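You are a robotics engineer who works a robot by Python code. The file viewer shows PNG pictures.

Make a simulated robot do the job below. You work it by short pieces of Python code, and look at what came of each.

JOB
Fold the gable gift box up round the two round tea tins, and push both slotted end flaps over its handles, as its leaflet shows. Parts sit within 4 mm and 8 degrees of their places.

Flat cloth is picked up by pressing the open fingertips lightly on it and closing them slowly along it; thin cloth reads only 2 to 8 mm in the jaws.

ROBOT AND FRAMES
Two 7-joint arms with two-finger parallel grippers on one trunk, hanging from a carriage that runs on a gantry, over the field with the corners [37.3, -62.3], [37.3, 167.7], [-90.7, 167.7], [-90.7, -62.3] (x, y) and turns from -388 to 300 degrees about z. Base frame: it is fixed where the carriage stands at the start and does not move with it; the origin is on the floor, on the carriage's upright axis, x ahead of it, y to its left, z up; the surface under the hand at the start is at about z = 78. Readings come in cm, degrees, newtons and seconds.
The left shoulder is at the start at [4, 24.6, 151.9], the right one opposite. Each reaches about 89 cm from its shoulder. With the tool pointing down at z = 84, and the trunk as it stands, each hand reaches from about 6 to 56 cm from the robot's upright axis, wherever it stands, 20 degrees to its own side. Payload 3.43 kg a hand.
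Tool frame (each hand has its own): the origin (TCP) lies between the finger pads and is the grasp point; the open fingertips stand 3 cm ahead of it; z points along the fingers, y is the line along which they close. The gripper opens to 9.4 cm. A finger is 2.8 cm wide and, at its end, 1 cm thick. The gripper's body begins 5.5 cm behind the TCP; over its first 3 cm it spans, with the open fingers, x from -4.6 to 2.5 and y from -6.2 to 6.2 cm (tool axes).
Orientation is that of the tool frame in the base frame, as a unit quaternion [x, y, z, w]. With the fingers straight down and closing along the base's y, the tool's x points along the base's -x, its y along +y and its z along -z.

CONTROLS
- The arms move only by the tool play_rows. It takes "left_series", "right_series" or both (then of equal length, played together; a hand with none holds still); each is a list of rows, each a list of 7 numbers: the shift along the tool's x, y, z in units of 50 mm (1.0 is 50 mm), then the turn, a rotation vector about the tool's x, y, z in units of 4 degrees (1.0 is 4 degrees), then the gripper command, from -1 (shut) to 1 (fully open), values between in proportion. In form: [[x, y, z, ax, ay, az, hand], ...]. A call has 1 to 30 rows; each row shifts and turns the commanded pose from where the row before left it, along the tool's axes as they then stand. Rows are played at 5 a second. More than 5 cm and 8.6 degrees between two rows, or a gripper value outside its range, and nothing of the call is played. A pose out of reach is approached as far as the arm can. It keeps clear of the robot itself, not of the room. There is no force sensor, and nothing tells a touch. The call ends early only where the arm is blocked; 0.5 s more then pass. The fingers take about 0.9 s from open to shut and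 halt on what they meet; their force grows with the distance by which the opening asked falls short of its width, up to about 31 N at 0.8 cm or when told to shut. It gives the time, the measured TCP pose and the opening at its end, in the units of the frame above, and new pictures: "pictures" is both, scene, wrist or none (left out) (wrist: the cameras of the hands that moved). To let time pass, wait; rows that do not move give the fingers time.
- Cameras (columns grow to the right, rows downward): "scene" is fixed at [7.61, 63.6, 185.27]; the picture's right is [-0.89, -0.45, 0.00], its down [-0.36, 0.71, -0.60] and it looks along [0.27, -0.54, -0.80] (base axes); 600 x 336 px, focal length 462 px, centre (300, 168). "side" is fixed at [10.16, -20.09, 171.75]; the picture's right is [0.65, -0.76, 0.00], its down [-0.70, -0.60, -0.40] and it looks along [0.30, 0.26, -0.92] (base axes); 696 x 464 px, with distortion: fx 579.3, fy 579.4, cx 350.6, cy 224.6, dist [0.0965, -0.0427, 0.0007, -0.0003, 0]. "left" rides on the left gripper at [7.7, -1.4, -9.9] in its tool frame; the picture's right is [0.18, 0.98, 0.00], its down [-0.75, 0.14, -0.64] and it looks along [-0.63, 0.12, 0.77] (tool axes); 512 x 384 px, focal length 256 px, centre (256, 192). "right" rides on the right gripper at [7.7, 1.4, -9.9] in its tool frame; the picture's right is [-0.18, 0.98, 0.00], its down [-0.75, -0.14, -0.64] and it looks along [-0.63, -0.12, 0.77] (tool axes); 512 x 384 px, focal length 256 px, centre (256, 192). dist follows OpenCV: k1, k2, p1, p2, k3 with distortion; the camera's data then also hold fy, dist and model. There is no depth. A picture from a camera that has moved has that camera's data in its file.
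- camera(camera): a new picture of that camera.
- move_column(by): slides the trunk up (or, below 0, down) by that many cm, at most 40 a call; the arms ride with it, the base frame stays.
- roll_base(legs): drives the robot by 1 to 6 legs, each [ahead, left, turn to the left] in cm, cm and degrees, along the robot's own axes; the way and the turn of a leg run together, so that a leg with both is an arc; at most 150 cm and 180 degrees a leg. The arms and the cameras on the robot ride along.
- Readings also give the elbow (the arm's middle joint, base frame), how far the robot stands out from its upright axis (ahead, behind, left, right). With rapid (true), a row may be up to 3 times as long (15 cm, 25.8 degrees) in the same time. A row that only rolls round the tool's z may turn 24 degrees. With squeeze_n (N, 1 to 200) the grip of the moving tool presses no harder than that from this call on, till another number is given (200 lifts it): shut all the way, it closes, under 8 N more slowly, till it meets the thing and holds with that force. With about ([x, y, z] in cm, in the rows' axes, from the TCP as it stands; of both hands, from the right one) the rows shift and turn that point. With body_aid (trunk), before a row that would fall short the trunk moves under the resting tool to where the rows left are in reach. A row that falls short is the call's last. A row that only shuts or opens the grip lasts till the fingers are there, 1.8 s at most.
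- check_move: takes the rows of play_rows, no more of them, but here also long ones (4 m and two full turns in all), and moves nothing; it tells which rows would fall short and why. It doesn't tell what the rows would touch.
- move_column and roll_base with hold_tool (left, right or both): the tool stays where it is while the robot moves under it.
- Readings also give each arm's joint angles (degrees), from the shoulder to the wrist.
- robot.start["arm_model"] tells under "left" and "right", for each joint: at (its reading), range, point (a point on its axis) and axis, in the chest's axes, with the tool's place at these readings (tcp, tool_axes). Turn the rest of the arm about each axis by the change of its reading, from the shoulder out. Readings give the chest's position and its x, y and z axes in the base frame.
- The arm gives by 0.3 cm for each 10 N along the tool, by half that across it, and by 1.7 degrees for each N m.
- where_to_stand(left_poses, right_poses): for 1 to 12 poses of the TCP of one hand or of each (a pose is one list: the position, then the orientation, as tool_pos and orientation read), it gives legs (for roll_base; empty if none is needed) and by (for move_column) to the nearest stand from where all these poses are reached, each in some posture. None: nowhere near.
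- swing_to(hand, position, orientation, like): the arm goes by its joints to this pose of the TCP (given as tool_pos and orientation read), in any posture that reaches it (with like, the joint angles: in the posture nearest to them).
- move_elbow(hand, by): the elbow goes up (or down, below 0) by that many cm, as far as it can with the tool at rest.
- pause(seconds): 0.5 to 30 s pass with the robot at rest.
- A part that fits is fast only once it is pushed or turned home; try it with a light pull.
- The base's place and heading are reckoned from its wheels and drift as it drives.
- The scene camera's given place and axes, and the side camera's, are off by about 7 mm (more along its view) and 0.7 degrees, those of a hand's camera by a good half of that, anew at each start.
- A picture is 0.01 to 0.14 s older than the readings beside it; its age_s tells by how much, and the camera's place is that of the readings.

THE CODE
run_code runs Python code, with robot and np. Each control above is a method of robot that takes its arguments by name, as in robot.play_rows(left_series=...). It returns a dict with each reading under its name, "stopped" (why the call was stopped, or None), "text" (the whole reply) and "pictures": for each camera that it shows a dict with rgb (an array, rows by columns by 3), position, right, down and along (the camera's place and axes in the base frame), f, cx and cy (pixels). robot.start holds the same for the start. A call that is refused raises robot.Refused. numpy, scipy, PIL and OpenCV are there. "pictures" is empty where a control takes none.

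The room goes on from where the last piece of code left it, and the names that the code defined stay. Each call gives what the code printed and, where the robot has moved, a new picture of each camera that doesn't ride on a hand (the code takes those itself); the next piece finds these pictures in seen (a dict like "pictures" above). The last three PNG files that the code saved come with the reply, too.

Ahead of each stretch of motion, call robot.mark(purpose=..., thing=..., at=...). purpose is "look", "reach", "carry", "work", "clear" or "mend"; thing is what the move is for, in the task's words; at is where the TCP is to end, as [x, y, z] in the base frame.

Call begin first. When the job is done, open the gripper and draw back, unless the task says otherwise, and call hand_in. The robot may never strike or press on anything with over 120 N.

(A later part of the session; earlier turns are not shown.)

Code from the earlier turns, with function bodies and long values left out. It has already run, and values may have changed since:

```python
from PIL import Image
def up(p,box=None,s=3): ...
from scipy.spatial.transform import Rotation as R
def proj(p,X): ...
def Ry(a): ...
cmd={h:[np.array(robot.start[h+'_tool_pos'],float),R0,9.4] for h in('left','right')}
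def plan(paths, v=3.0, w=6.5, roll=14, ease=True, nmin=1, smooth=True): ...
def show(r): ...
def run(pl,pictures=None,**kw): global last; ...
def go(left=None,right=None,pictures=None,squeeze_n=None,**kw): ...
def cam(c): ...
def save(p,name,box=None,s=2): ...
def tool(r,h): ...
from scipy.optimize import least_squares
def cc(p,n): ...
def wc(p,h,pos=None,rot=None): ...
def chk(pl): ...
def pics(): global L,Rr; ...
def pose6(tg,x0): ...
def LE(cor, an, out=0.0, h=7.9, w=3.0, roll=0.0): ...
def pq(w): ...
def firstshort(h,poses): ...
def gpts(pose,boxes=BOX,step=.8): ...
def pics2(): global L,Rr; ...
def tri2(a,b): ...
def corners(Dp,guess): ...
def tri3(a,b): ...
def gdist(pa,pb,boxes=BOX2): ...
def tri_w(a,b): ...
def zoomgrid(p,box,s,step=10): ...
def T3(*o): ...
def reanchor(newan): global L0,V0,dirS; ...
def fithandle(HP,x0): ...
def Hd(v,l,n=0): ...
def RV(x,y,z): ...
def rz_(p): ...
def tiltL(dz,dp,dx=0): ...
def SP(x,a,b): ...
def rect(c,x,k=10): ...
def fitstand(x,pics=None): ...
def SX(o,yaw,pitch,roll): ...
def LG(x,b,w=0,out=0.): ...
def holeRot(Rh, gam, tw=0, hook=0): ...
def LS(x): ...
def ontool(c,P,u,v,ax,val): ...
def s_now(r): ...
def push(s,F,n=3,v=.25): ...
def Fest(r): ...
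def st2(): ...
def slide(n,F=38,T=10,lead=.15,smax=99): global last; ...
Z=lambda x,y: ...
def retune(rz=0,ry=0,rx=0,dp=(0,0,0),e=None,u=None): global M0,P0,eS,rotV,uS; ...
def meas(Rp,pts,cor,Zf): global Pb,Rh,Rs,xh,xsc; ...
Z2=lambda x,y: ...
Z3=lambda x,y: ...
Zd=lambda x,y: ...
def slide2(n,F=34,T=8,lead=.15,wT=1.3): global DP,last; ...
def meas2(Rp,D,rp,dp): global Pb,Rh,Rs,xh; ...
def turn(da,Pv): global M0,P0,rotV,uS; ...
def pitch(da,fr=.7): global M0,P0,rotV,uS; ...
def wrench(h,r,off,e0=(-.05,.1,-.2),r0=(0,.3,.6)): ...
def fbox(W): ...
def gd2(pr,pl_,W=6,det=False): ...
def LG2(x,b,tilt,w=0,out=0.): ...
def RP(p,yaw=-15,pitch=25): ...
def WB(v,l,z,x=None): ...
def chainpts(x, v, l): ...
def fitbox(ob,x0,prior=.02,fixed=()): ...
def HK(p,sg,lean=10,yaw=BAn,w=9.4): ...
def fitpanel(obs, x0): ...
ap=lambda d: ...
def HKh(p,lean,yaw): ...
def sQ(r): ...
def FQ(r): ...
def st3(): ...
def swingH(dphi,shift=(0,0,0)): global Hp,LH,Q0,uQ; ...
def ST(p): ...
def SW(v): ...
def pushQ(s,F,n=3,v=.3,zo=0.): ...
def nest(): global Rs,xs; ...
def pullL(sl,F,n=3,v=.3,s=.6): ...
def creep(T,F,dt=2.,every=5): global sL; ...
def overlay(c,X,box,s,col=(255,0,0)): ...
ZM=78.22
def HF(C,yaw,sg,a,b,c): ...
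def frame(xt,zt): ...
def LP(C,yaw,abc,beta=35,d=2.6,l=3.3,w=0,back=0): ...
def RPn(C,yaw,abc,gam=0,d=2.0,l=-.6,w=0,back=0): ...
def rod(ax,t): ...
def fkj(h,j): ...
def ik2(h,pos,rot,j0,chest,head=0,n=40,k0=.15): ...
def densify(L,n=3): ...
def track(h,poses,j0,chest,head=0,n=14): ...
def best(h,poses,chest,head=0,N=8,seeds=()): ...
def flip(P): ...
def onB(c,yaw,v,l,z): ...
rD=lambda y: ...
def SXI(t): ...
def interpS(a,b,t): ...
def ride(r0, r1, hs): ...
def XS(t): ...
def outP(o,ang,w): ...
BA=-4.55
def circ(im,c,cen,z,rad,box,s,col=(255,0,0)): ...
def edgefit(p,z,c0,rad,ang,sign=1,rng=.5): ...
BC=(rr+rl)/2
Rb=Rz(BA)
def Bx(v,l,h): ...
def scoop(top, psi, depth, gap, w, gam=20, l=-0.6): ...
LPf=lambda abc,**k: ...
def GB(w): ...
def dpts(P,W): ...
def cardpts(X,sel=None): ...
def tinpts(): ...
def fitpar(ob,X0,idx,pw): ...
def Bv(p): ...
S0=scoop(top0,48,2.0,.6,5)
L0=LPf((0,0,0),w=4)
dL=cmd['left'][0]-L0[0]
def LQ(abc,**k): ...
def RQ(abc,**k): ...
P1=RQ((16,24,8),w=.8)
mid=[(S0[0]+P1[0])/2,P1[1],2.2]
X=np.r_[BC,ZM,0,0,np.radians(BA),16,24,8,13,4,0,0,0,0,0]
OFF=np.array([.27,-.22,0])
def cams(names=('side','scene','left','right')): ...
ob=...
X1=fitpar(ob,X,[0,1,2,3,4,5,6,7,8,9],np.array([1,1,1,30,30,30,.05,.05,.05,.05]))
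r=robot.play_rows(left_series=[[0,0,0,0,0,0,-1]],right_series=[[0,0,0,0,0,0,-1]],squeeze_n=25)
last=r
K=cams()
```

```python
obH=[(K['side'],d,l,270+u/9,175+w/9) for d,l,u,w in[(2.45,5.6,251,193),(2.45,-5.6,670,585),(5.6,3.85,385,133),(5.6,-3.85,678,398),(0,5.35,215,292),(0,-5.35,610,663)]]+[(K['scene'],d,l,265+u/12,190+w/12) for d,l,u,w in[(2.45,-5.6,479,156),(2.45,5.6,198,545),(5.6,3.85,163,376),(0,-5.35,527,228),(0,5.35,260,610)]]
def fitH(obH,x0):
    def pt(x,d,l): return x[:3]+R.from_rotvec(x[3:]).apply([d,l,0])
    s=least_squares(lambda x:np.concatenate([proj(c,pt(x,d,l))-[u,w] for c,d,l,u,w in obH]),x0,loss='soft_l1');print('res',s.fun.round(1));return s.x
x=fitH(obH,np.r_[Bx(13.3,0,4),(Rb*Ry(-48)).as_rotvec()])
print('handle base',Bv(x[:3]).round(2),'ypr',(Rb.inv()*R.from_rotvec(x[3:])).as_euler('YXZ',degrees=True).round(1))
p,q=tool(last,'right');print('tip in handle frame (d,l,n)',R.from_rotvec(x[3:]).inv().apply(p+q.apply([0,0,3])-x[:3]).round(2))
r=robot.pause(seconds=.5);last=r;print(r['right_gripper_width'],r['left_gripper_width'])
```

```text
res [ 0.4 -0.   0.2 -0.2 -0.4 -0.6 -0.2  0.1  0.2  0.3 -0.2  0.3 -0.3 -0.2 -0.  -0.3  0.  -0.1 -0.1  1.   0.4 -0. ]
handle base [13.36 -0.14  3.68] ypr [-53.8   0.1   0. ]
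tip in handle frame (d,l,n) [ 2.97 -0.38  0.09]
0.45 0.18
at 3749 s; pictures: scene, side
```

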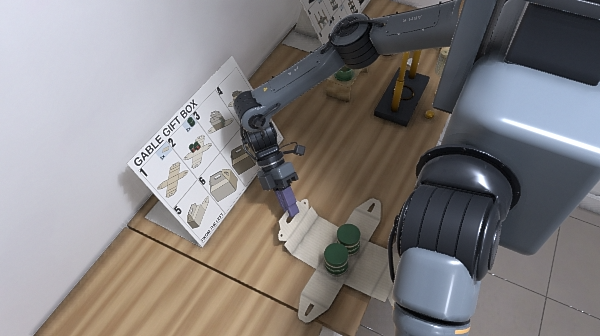

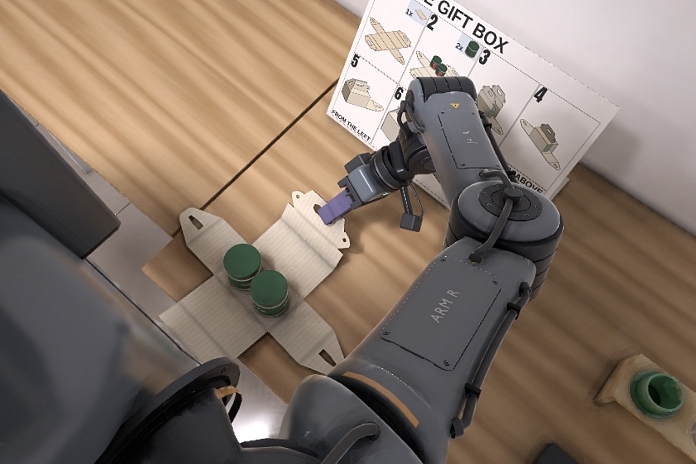

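```python
def RQ(abc,tilt=3.5,d=2.97,**k):
    P=RPn(BC,BA,abc,**{'gam':20,'d':d,**k});Pb,u,lh=HF(BC,BA,1,*abc);c=Pb+4.3*u;Rt=R.from_rotvec(np.radians(tilt)*lh)
    return [c+Rt.apply(P[0]-c),Rt*P[1],P[2]]
P=RQ((5.9,47.3,-1.5));print(P[0],cmd['right'][0],np.degrees((P[1]*cmd['right'][1].inv()).as_rotvec()))
def fold(Ln,Lf,n=4,**kw):
    return plan({'left':[LQ(x) for x in densify(Ln,n)[1:]],'right':[RQ(x) for x in densify(Lf,n)[1:]]},**kw)
pl=fold([(13,4,0),(28,19,0),(48,22,0)],[(8,45,-2),(26,43,-6),(48,41,-11)],v=.9,w=3)
if chk(pl):
    robot.mark(purpose='work',thing='long walls of the box',at=pl['right'][-1][0].tolist())
    r=run(pl);K=cams()
    X=np.r_[BC,ZM,0,0,np.radians(BA),48,41,-11,48,22,0,0,0,0,0]
    Image.fromarray(overlay(K['side'],X,(130,160,410,400),4)).save('a.png');Image.fromarray(overlay(K['right'],X,None,2.2)).save('b.png');Image.fromarray(overlay(K['left'],X,None,2.2)).save('c.png')
```

```text
[39.3488  7.6194 86.3705] [39.4173  7.6139 86.2889] [-0.0159 -0.1994  0.    ]
20 every row is in reach
left [11.45 17.16 91.38] err [-0.0051  0.165   0.1019] rot err [-0.  -0.2 -0.4] w 0.18 j [3.9, 73.2, -87.6, 133.8, 4.9, -8.8, -15.0]
right [32.55  8.1  92.9 ] err [ 0.0219 -0.0622  0.0167] rot err [ 0.1  0.4 -0.2] w 0.45 j [66.4, 22.6, -96.1, 103.7, -61.5, -6.8, 82.2]
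t 3753.9 stopped None chest [0.16, 5.85, 135.79]
at 3754 s; pictures: scene, side, a.png, b.png, c.png
```

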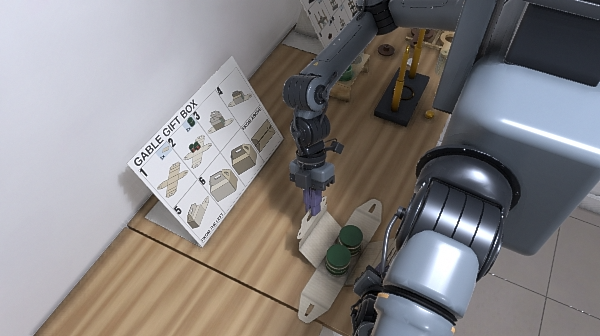

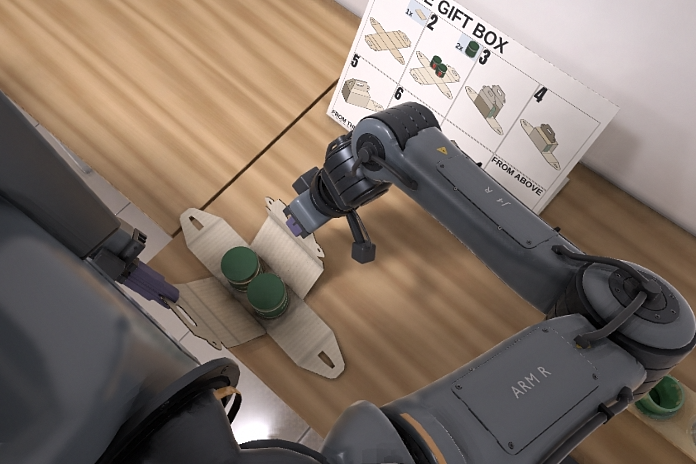

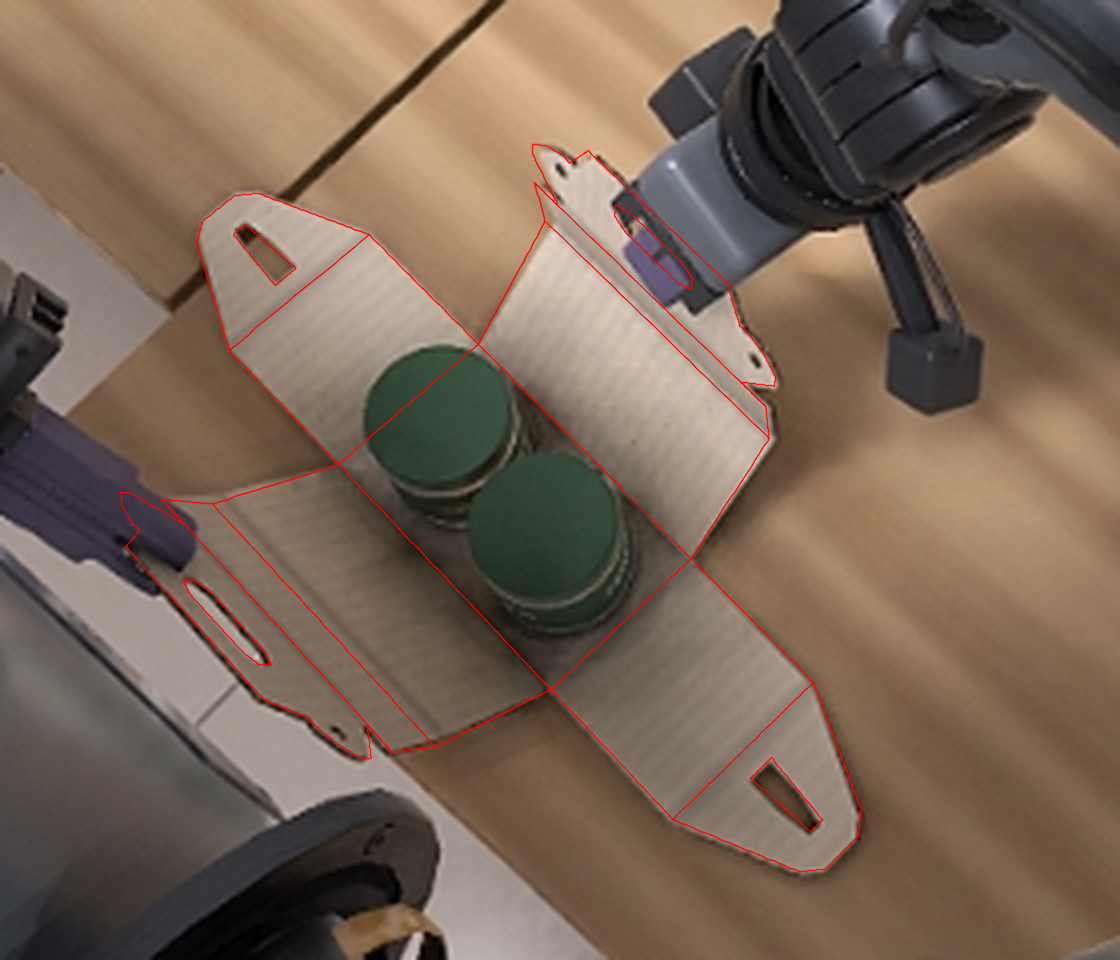

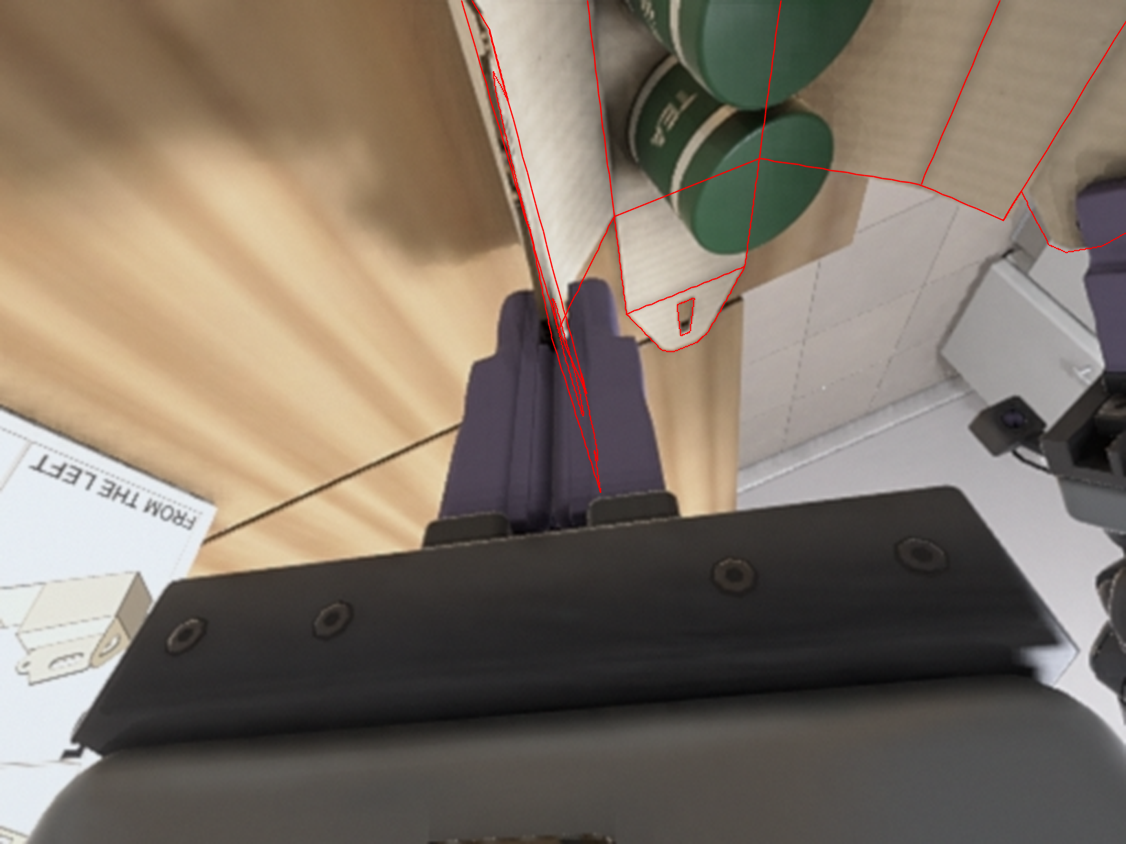

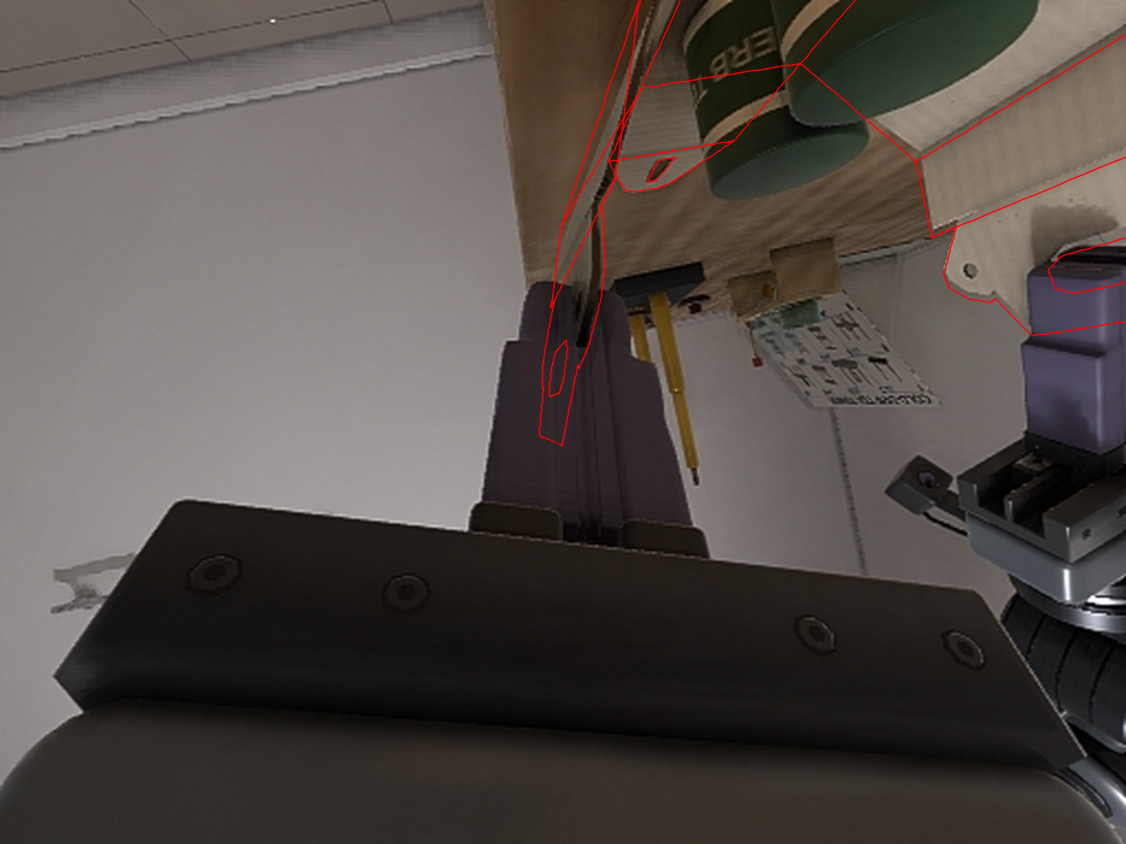

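```python
Ln=[(48,22,0),(70,23,-6),(86,26,-22),(88,58,-57),(86,90,-88)];Lf=[(48,41,-11),(68,38,-17),(84,38,-32),(83,63,-57),(81,90,-83)]
def XX(n,f,fl=(0,0),fr=(0,0)): return np.r_[BC,ZM,0,0,np.radians(BA),f,n,fl,fr]
near=lambda v,l:v<-3.9;far=lambda v,l:v>3.9
def gd3(Pa,Pb):
    return dpts(Pb,gpts(Pa,GB(Pa[2]),.5))
for n,f in zip(densify(Ln,2),densify(Lf,2)):
    X=XX(n,f);a=LQ(n);b=RQ(f);a[2]=.2;b[2]=.45
    print(n,f,'hands',round(gd3(a,b),1),'L-far',round(dpts(a,cardpts(X,far)),1),'R-near',round(dpts(b,cardpts(X,near)),1),'vb',Bv(HF(BC,BA,-1,*n)[0]).round(1),Bv(HF(BC,BA,1,*f)[0]).round(1))
pl=fold(Ln,Lf,v=1.,w=3);chk(pl)
```

```text
[48. 22.  0.] [ 48.  41. -11.] hands 17.5 L-far 17.1 R-near 16.6 vb [-10.   -0.    8.8] [ 8.8 -0.   9. ]
[59.  22.5 -3. ] [ 58.   39.5 -14. ] hands 12.9 L-far 13.2 R-near 13.7 vb [-8.1 -0.   9.8] [7.2 0.  9.8]
[70. 23. -6.] [ 68.  38. -17.] hands 9.5 L-far 9.0 R-near 8.6 vb [-6.2  0.  10.4] [ 5.6 -0.  10.2]
[ 78.   24.5 -14. ] [ 76.   38.  -24.5] hands 6.5 L-far 6.9 R-near 6.2 vb [-4.6 -0.  10.6] [ 4.1  0.  10.3]
[ 86.  26. -22.] [ 84.  38. -32.] hands 3.6 L-far 4.0 R-near 3.8 vb [-3.   0.  10.6] [ 2.7 -0.  10.3]
[ 87.   42.  -39.5] [ 83.5  50.5 -44.5] hands 2.3 L-far 2.4 R-near 2.2 vb [-2.  -0.  10.1] [2.2 0.  9.8]
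[ 88.  58. -57.] [ 83.  63. -57.] hands 1.7 L-far 1.2 R-near 1.1 vb [-1.1 -0.   9.3] [ 1.7 -0.   9.2]
[ 87.   74.  -72.5] [ 82.   76.5 -70. ] hands 1.6 L-far 0.7 R-near 0.6 vb [-0.8 -0.   8.4] [ 1.5 -0.   8.5]
[ 86.  90. -88.] [ 81.  90. -83.] hands 1.6 L-far 0.6 R-near 0.6 vb [-0.7  0.   7.5] [ 1.4 -0.   7.7]
15 every row is in reach
at 3754 s; pictures: scene, side
```

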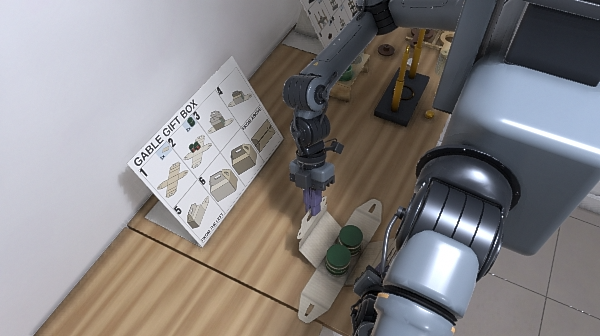

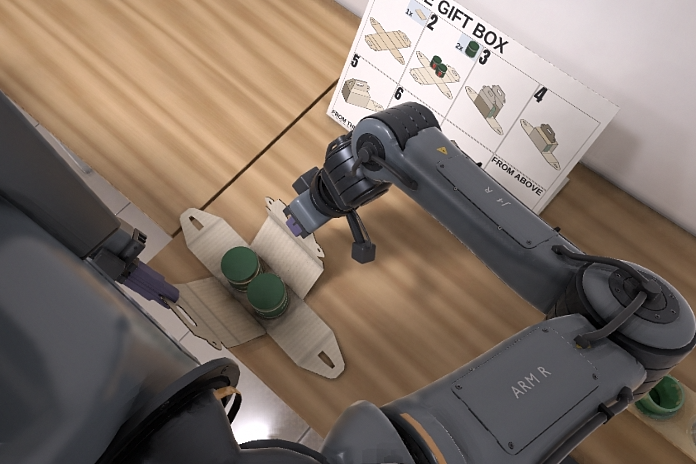

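```python
pl=fold([(48,22,0),(70,22,-6),(89,22,-21)],[(48,41,-11),(70,37,-17),(89,34,-33)],v=.9,w=3)
robot.mark(purpose='work',thing='long walls of the box',at=pl['right'][-1][0].tolist())
r=run(pl);K=cams();X=XX((89,22,-21),(89,34,-33))
Image.fromarray(overlay(K['side'],X,(130,160,410,400),4)).save('a.png');Image.fromarray(overlay(K['right'],X,None,2.2)).save('b.png');Image.fromarray(overlay(K['left'],X,None,2.2)).save('c.png')
```

```text
left [20.21 16.39 93.53] err [-0.0342  0.0944  0.1452] rot err [ 0.  -0.1 -0.5] w 0.18 j [25.7, 68.4, -79.0, 130.9, -28.9, -5.1, 27.0]
right [24.57  8.74 94.38] err [-0.0189 -0.054   0.0837] rot err [ 0.4  0.1 -0.3] w 0.45 j [65.3, 21.1, -100.8, 122.2, -61.9, -30.3, 95.1]
t 3756.5 stopped None chest [0.2, 5.84, 135.79]
at 3757 s; pictures: scene, side, a.png, b.png, c.png
```

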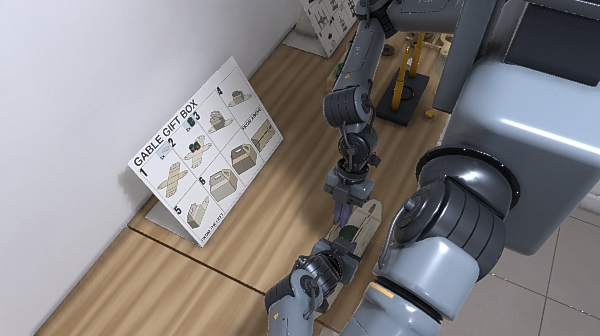

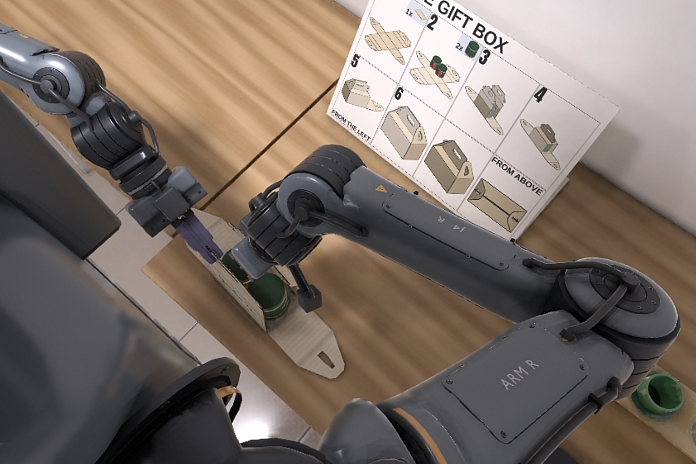

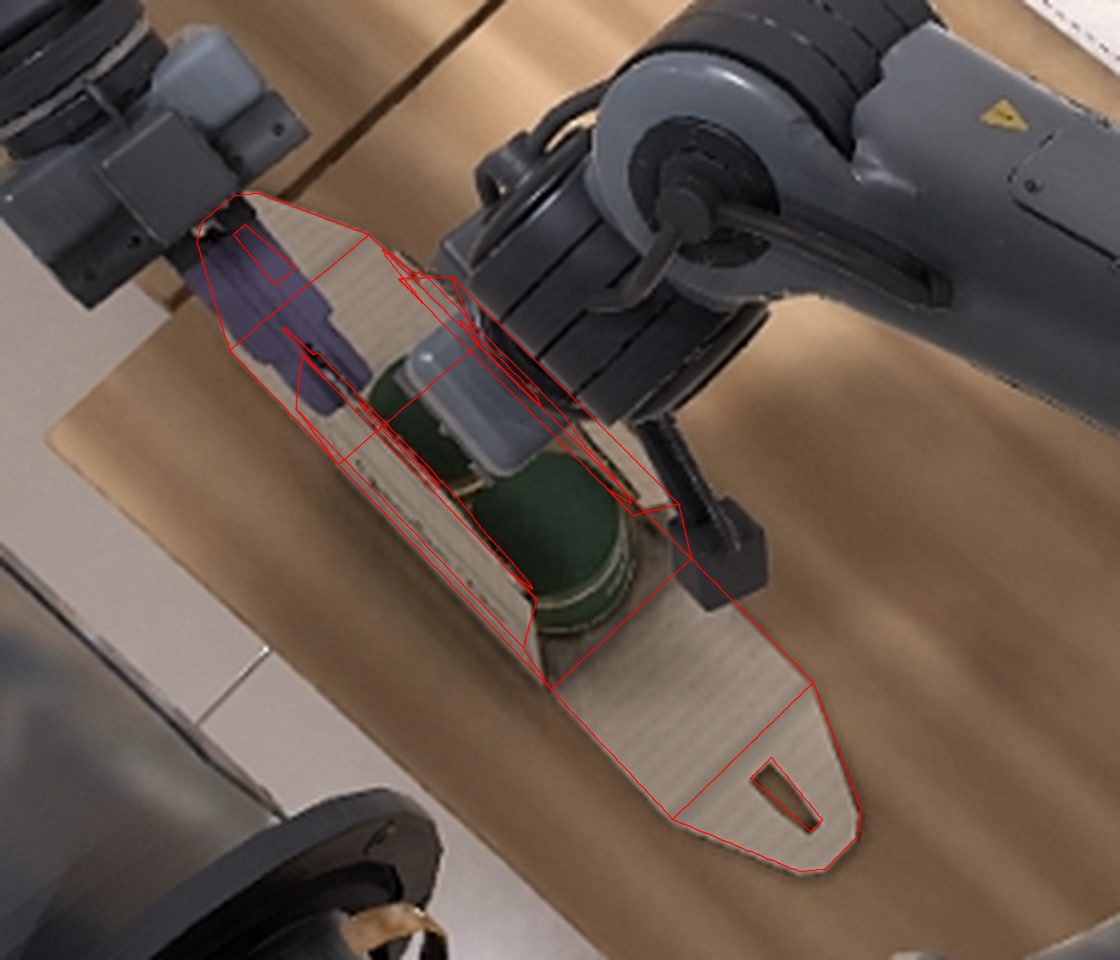

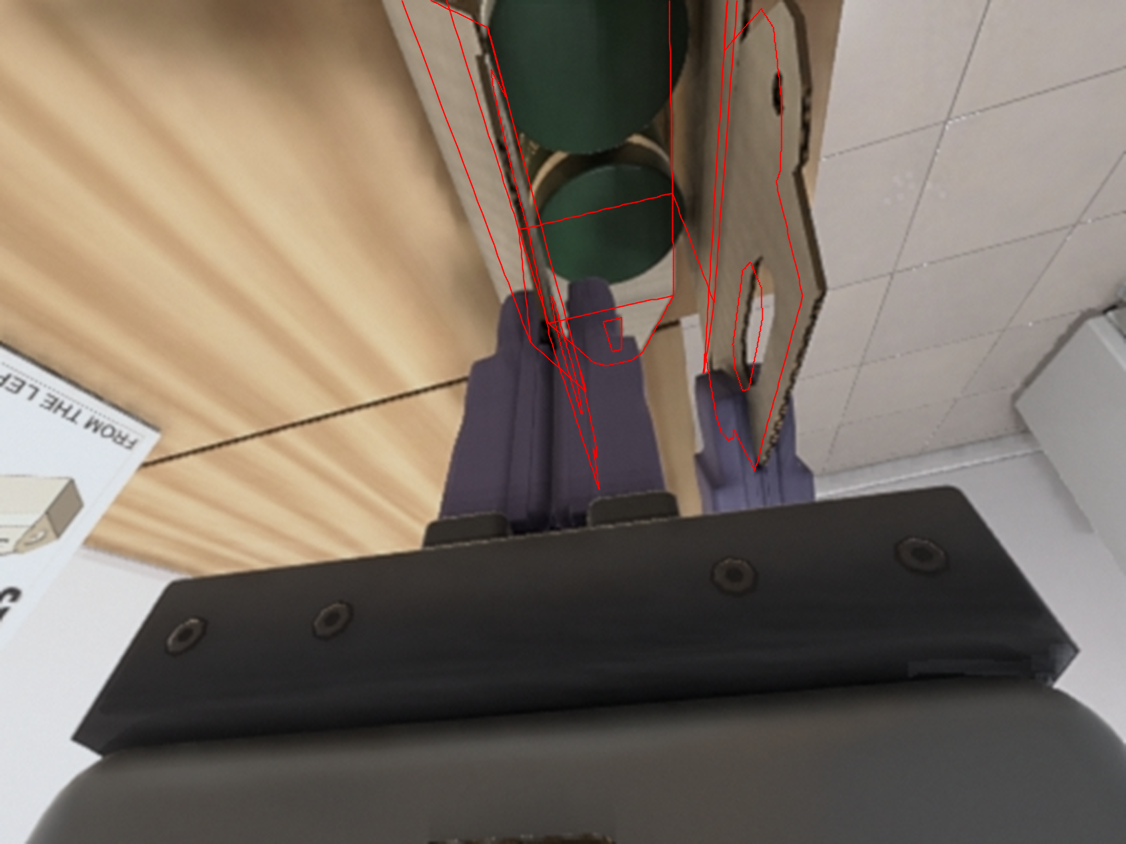

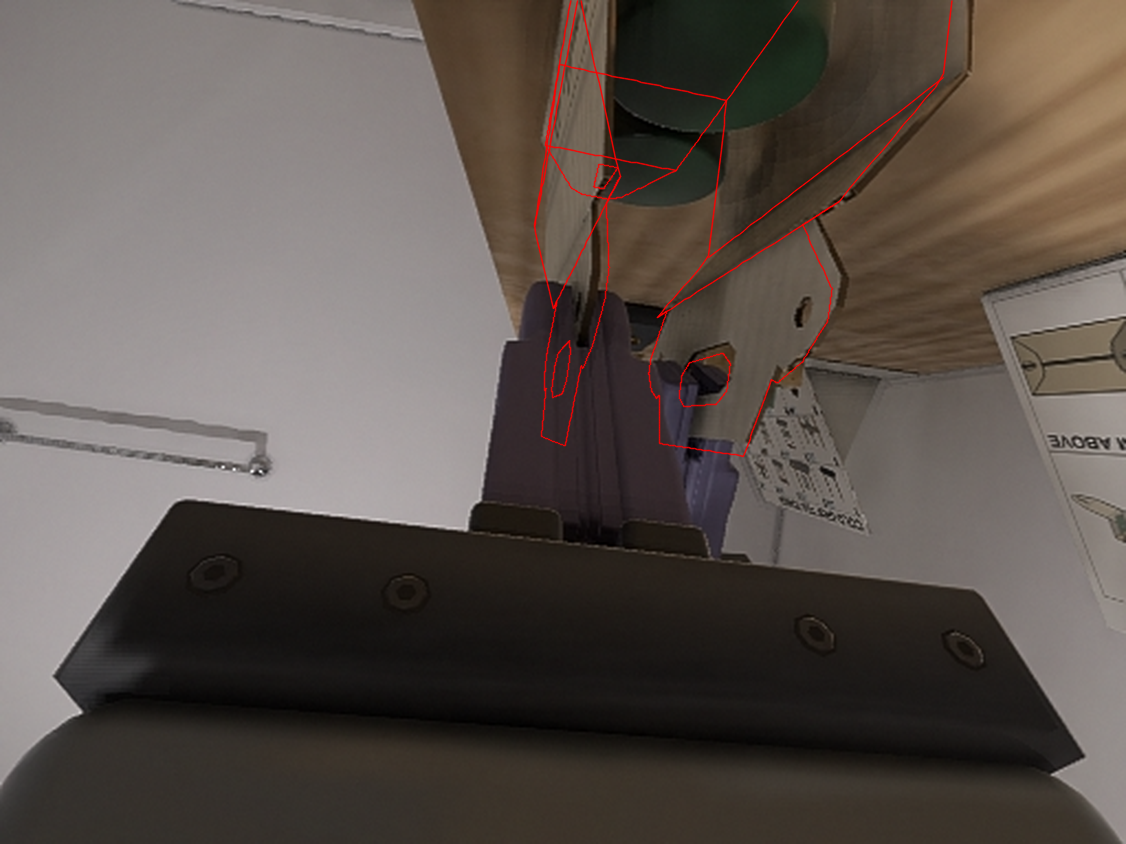

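```python
pl=fold([(89,22,-21),(89,58,-57),(86.5,90,-87.5)],[(89,34,-33),(84,62,-56),(81.5,90,-82.5)],v=.5,w=3)
robot.mark(purpose='work',thing='handles of the box',at=pl['right'][-1][0].tolist())
r=run(pl);K=cams();X=XX((86.5,90,-87.5),(81.5,90,-82.5))
Image.fromarray(overlay(K['side'],X,(130,160,410,400),4)).save('a.png');Image.fromarray(overlay(K['right'],X,None,2.2)).save('b.png');Image.fromarray(overlay(K['left'],X,None,2.2)).save('c.png')
```

```text
left [22.32 16.19 90.77] err [0.141  0.0484 0.583 ] rot err [-1.2  0.3 -0.4] w 0.18 j [25.3, 64.7, -78.8, 123.9, -28.1, -1.4, 24.1]
right [24.22  8.97 91.85] err [0.2078 0.1301 0.1561] rot err [ 0.  -0.2  0. ] w 0.45 j [62.5, 21.0, -102.4, 119.2, -59.1, -31.5, 91.1]
t 3758.9 stopped None chest [0.3, 5.69, 135.79]
at 3759 s; pictures: scene, side, a.png, b.png, c.png
```

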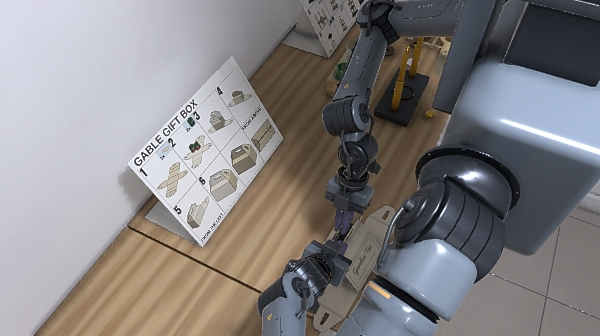

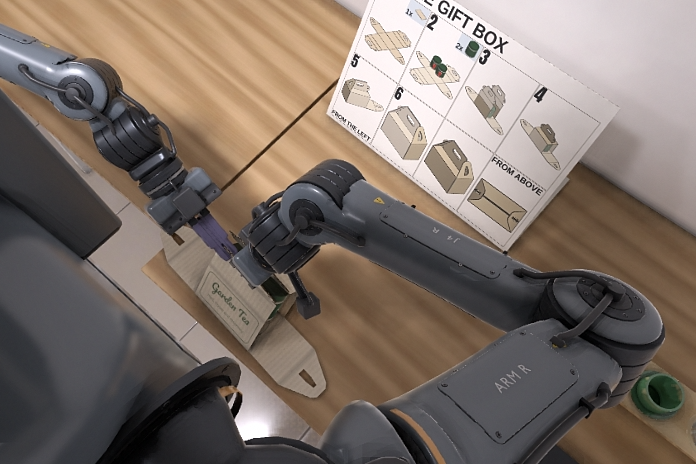

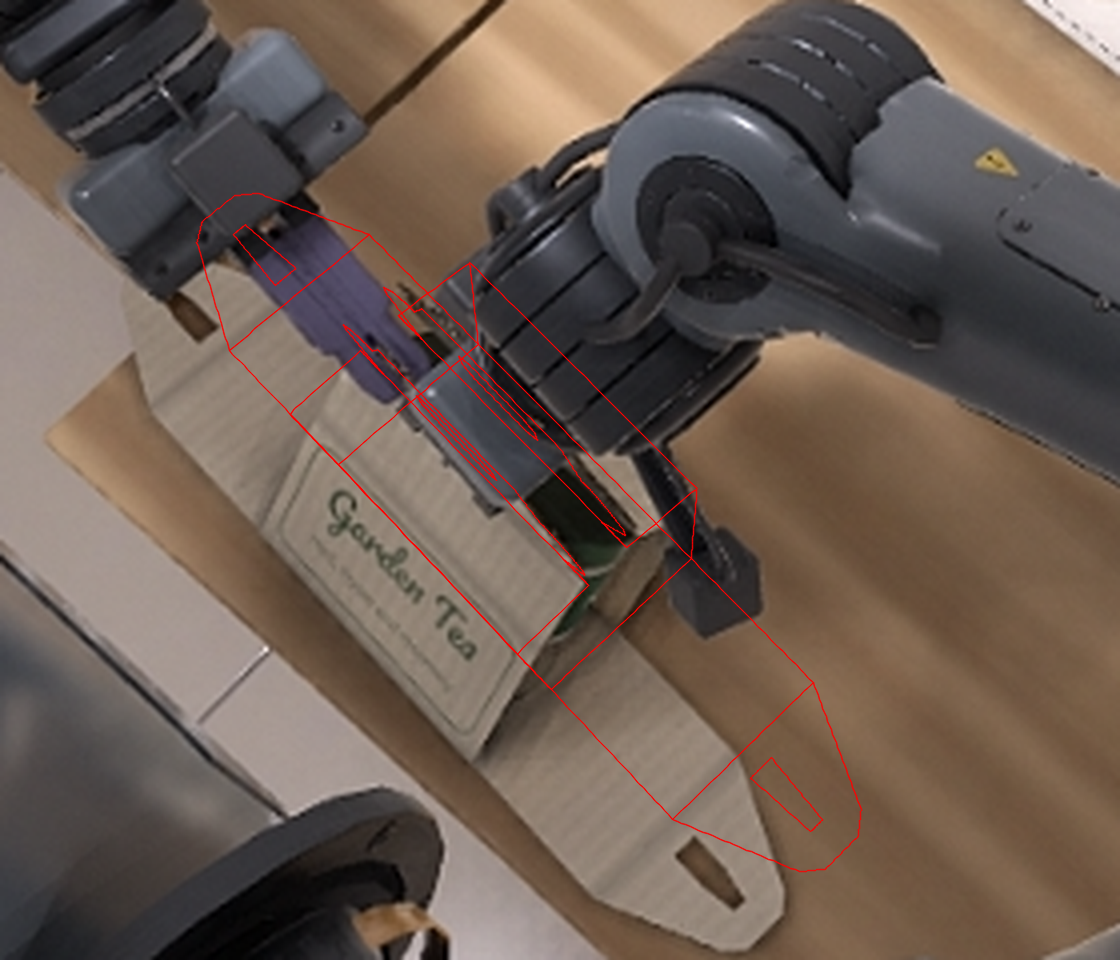

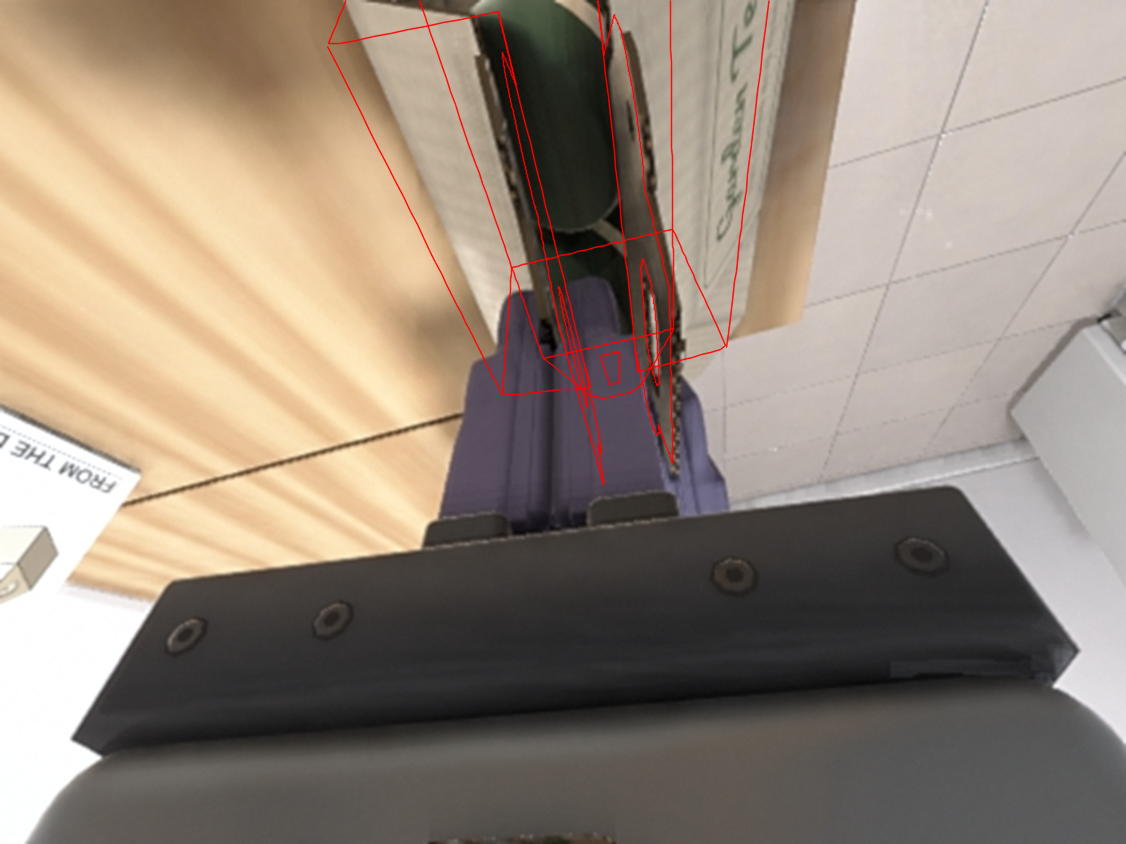

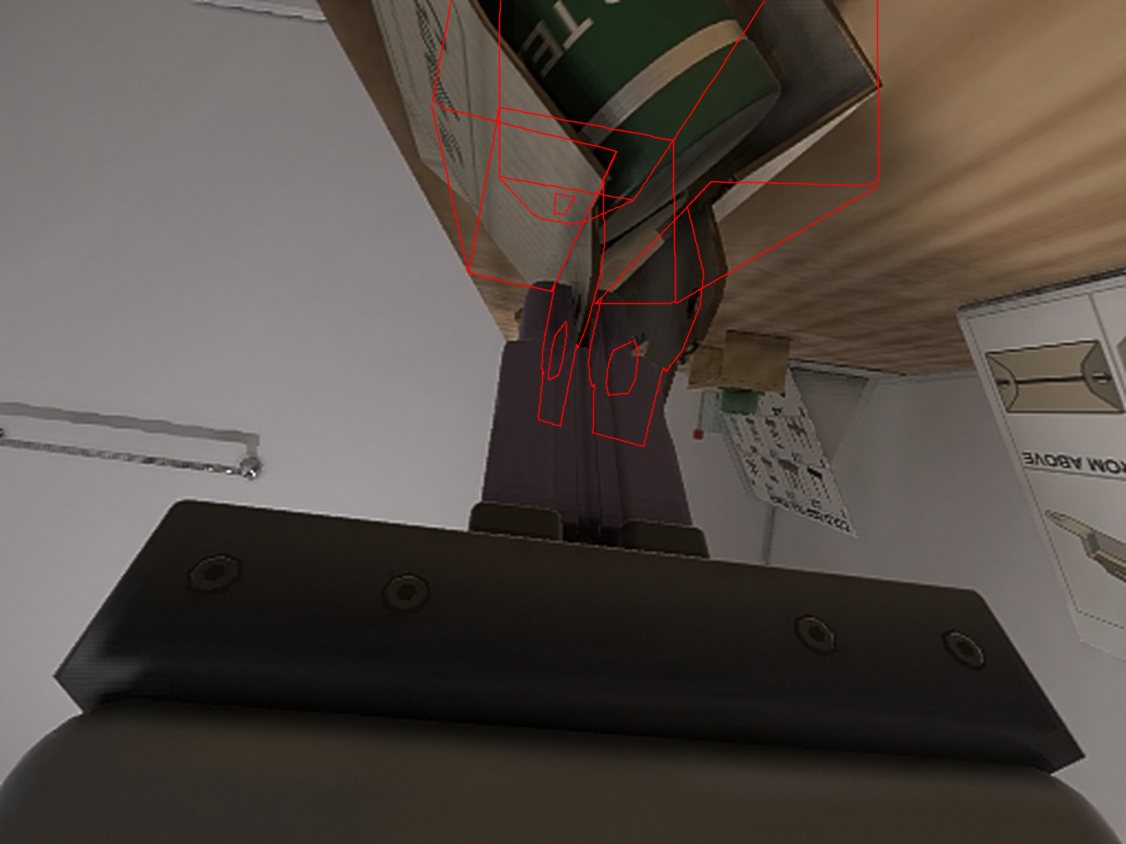

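```python
Image.fromarray(zoomgrid(K['side'],(150,200,340,410),5)).save('a.png');Image.fromarray(zoomgrid(K['scene'],(305,195,405,336),7)).save('b.png')
def bright(p,box,s,g=.6): return (255*(np.array(up(p,box,s))/255.)**g).astype(np.uint8)
Image.fromarray(bright(K['left'],(150,0,430,190),4.5)).save('c.png')
```

```text
at 3759 s; pictures: a.png, b.png, c.png
```

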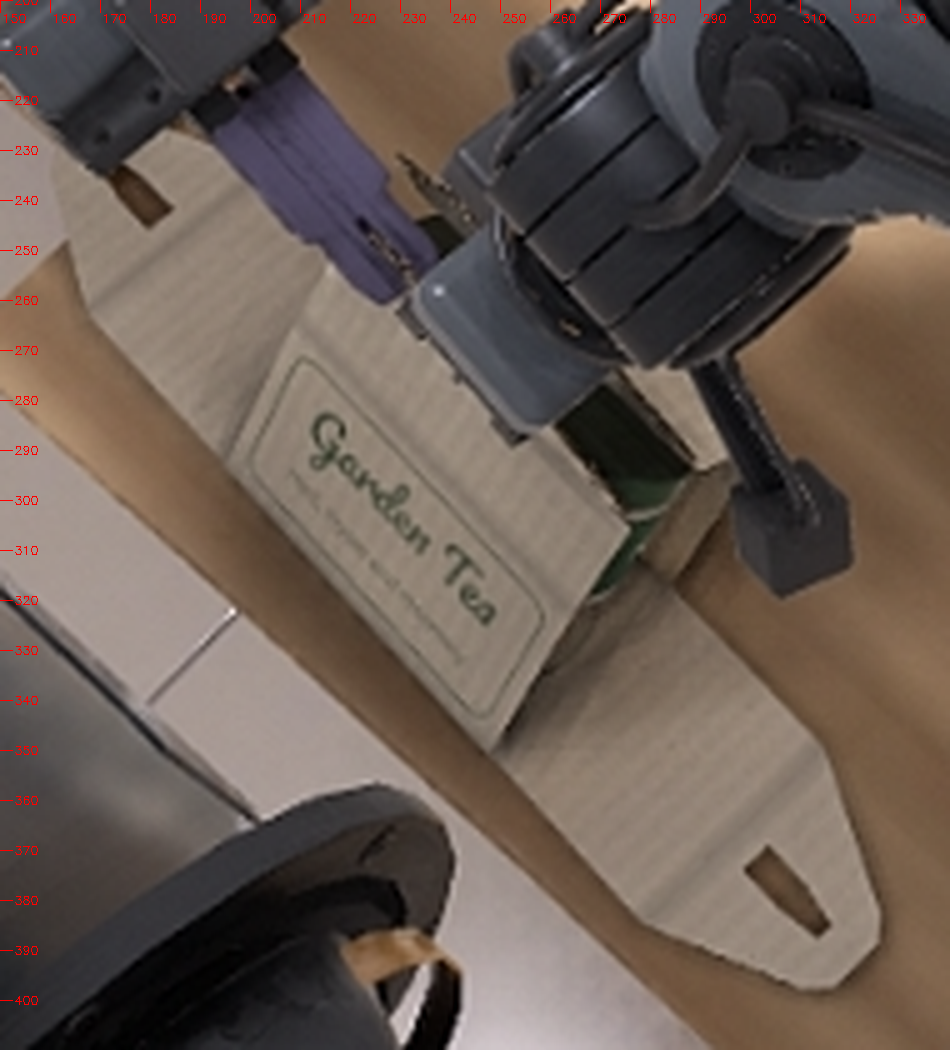

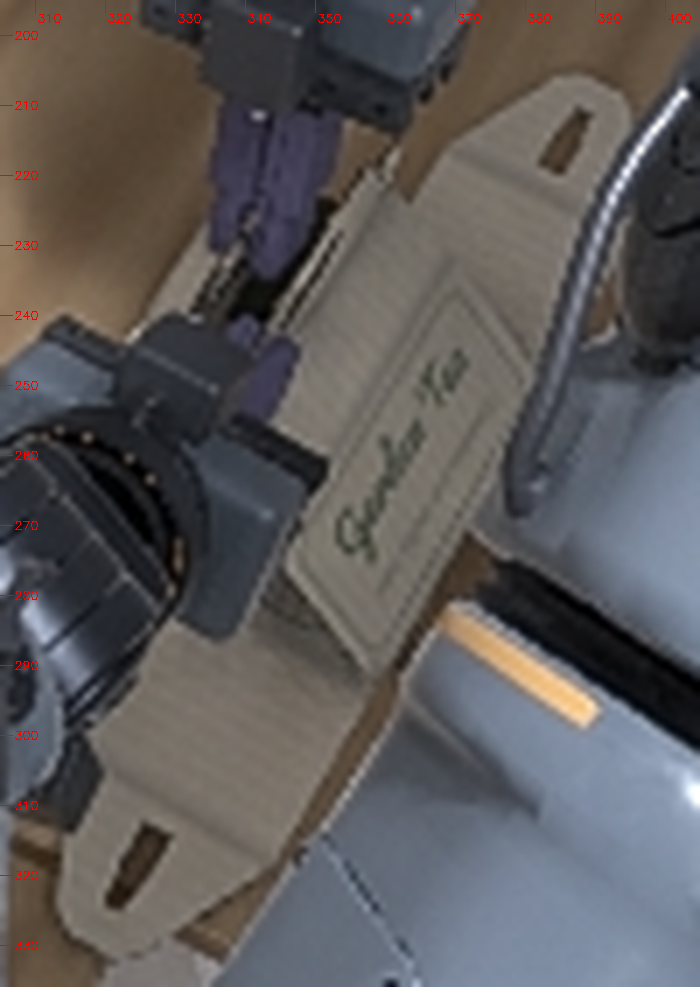

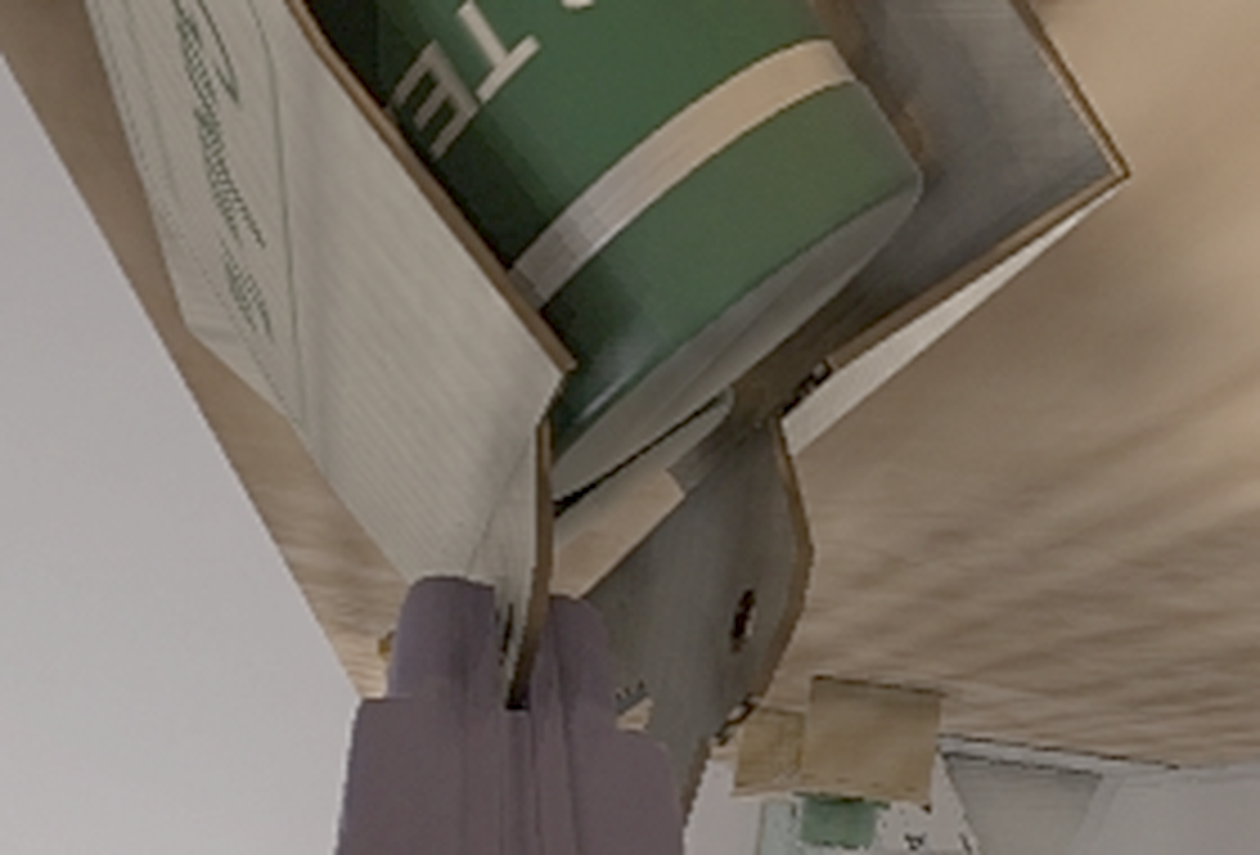

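```python
ob=[(K['side'],v,l,150+u/5,200+w/5) for v,l,u,w in[(-3.87,-14.1,643,920),(3.87,-14.1,825,748),(-3.87,-6.78,493,755),(3.87,-6.78,675,583),(-3.87,6.78,225,470),(-3.87,14.1,88,315),(-14.75,-6.78,630,520),(-14.75,6.78,330,268),(14.75,-6.78,700,465)]]
ob+=[(K['left'],v,l,150+u/4.5,w/4.5) for v,l,u,w in[(-14.75,6.78,572,365),(11.1,6.78,1128,175),(14.75,6.78,828,362),(14.75,5.35,778,418),(17.2,5.6,742,620),(-3.87,-6.78,187,325)]]
ob+=[(K['scene'],v,l,305+u/7,195+w/7) for v,l,u,w in[(-3.87,6.78,372,683),(-11.1,6.78,283,565),(-11.1,-6.78,458,258),(-14.75,-6.78,388,185)]]
X0=XX((125,12,-47),(50,100,-60));X0[:3]=Bx(-4.5,0,0)
X1=fitpar(ob,X0,list(range(12)),np.array([1,1,5,100,100,30]+[.03]*6));print(Bv(X1[:3]).round(2),X1[3:].round(2))
for v in[-14.75,-11.1,-3.87,3.87,11.1,14.75]: print(v,Bv(chainpts(X1,v,0)).round(2))
Image.fromarray(overlay(K['left'],X1,None,2.2)).save('a.png');Image.fromarray(overlay(K['side'],X1,(150,200,340,410),5)).save('b.png')
```

```text
d [ 0.333 -0.177  0.211 -0.019  0.017  0.01  -3.164 -5.163 14.549  0.824  6.531  0.   ] res [  1.   -0.3   0.5  -1.7   0.1  -0.4  -0.3   0.    0.   -0.4   0.1   1.9   0.4   0.3   2.6  -7.1  -0.6   0.4  -0.8  -0.2  -0.6   1.6   1.2  -0.6
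   0.4  -0.8  -0.2   0.9  -9.1 -26.5   1.3   0.9  -0.4  -0.6  -0.1  -1.   -0.2  -0. ]
[-4.15 -0.15  0.21] [ -0.02   0.02  -0.07  46.84  94.84 -45.45 125.82  18.53 -47.     0.     0.     0.     0.  ]
-14.75 [-0.7   0.04  8.14]
-11.1 [-3.7  -0.03  6.07]
-3.87 [-8.02 -0.19  0.27]
3.87 [-0.28 -0.11  0.15]
11.1 [4.75 0.04 5.34]
14.75 [1.92 0.06 7.65]
at 3759 s; pictures: a.png, b.png
```

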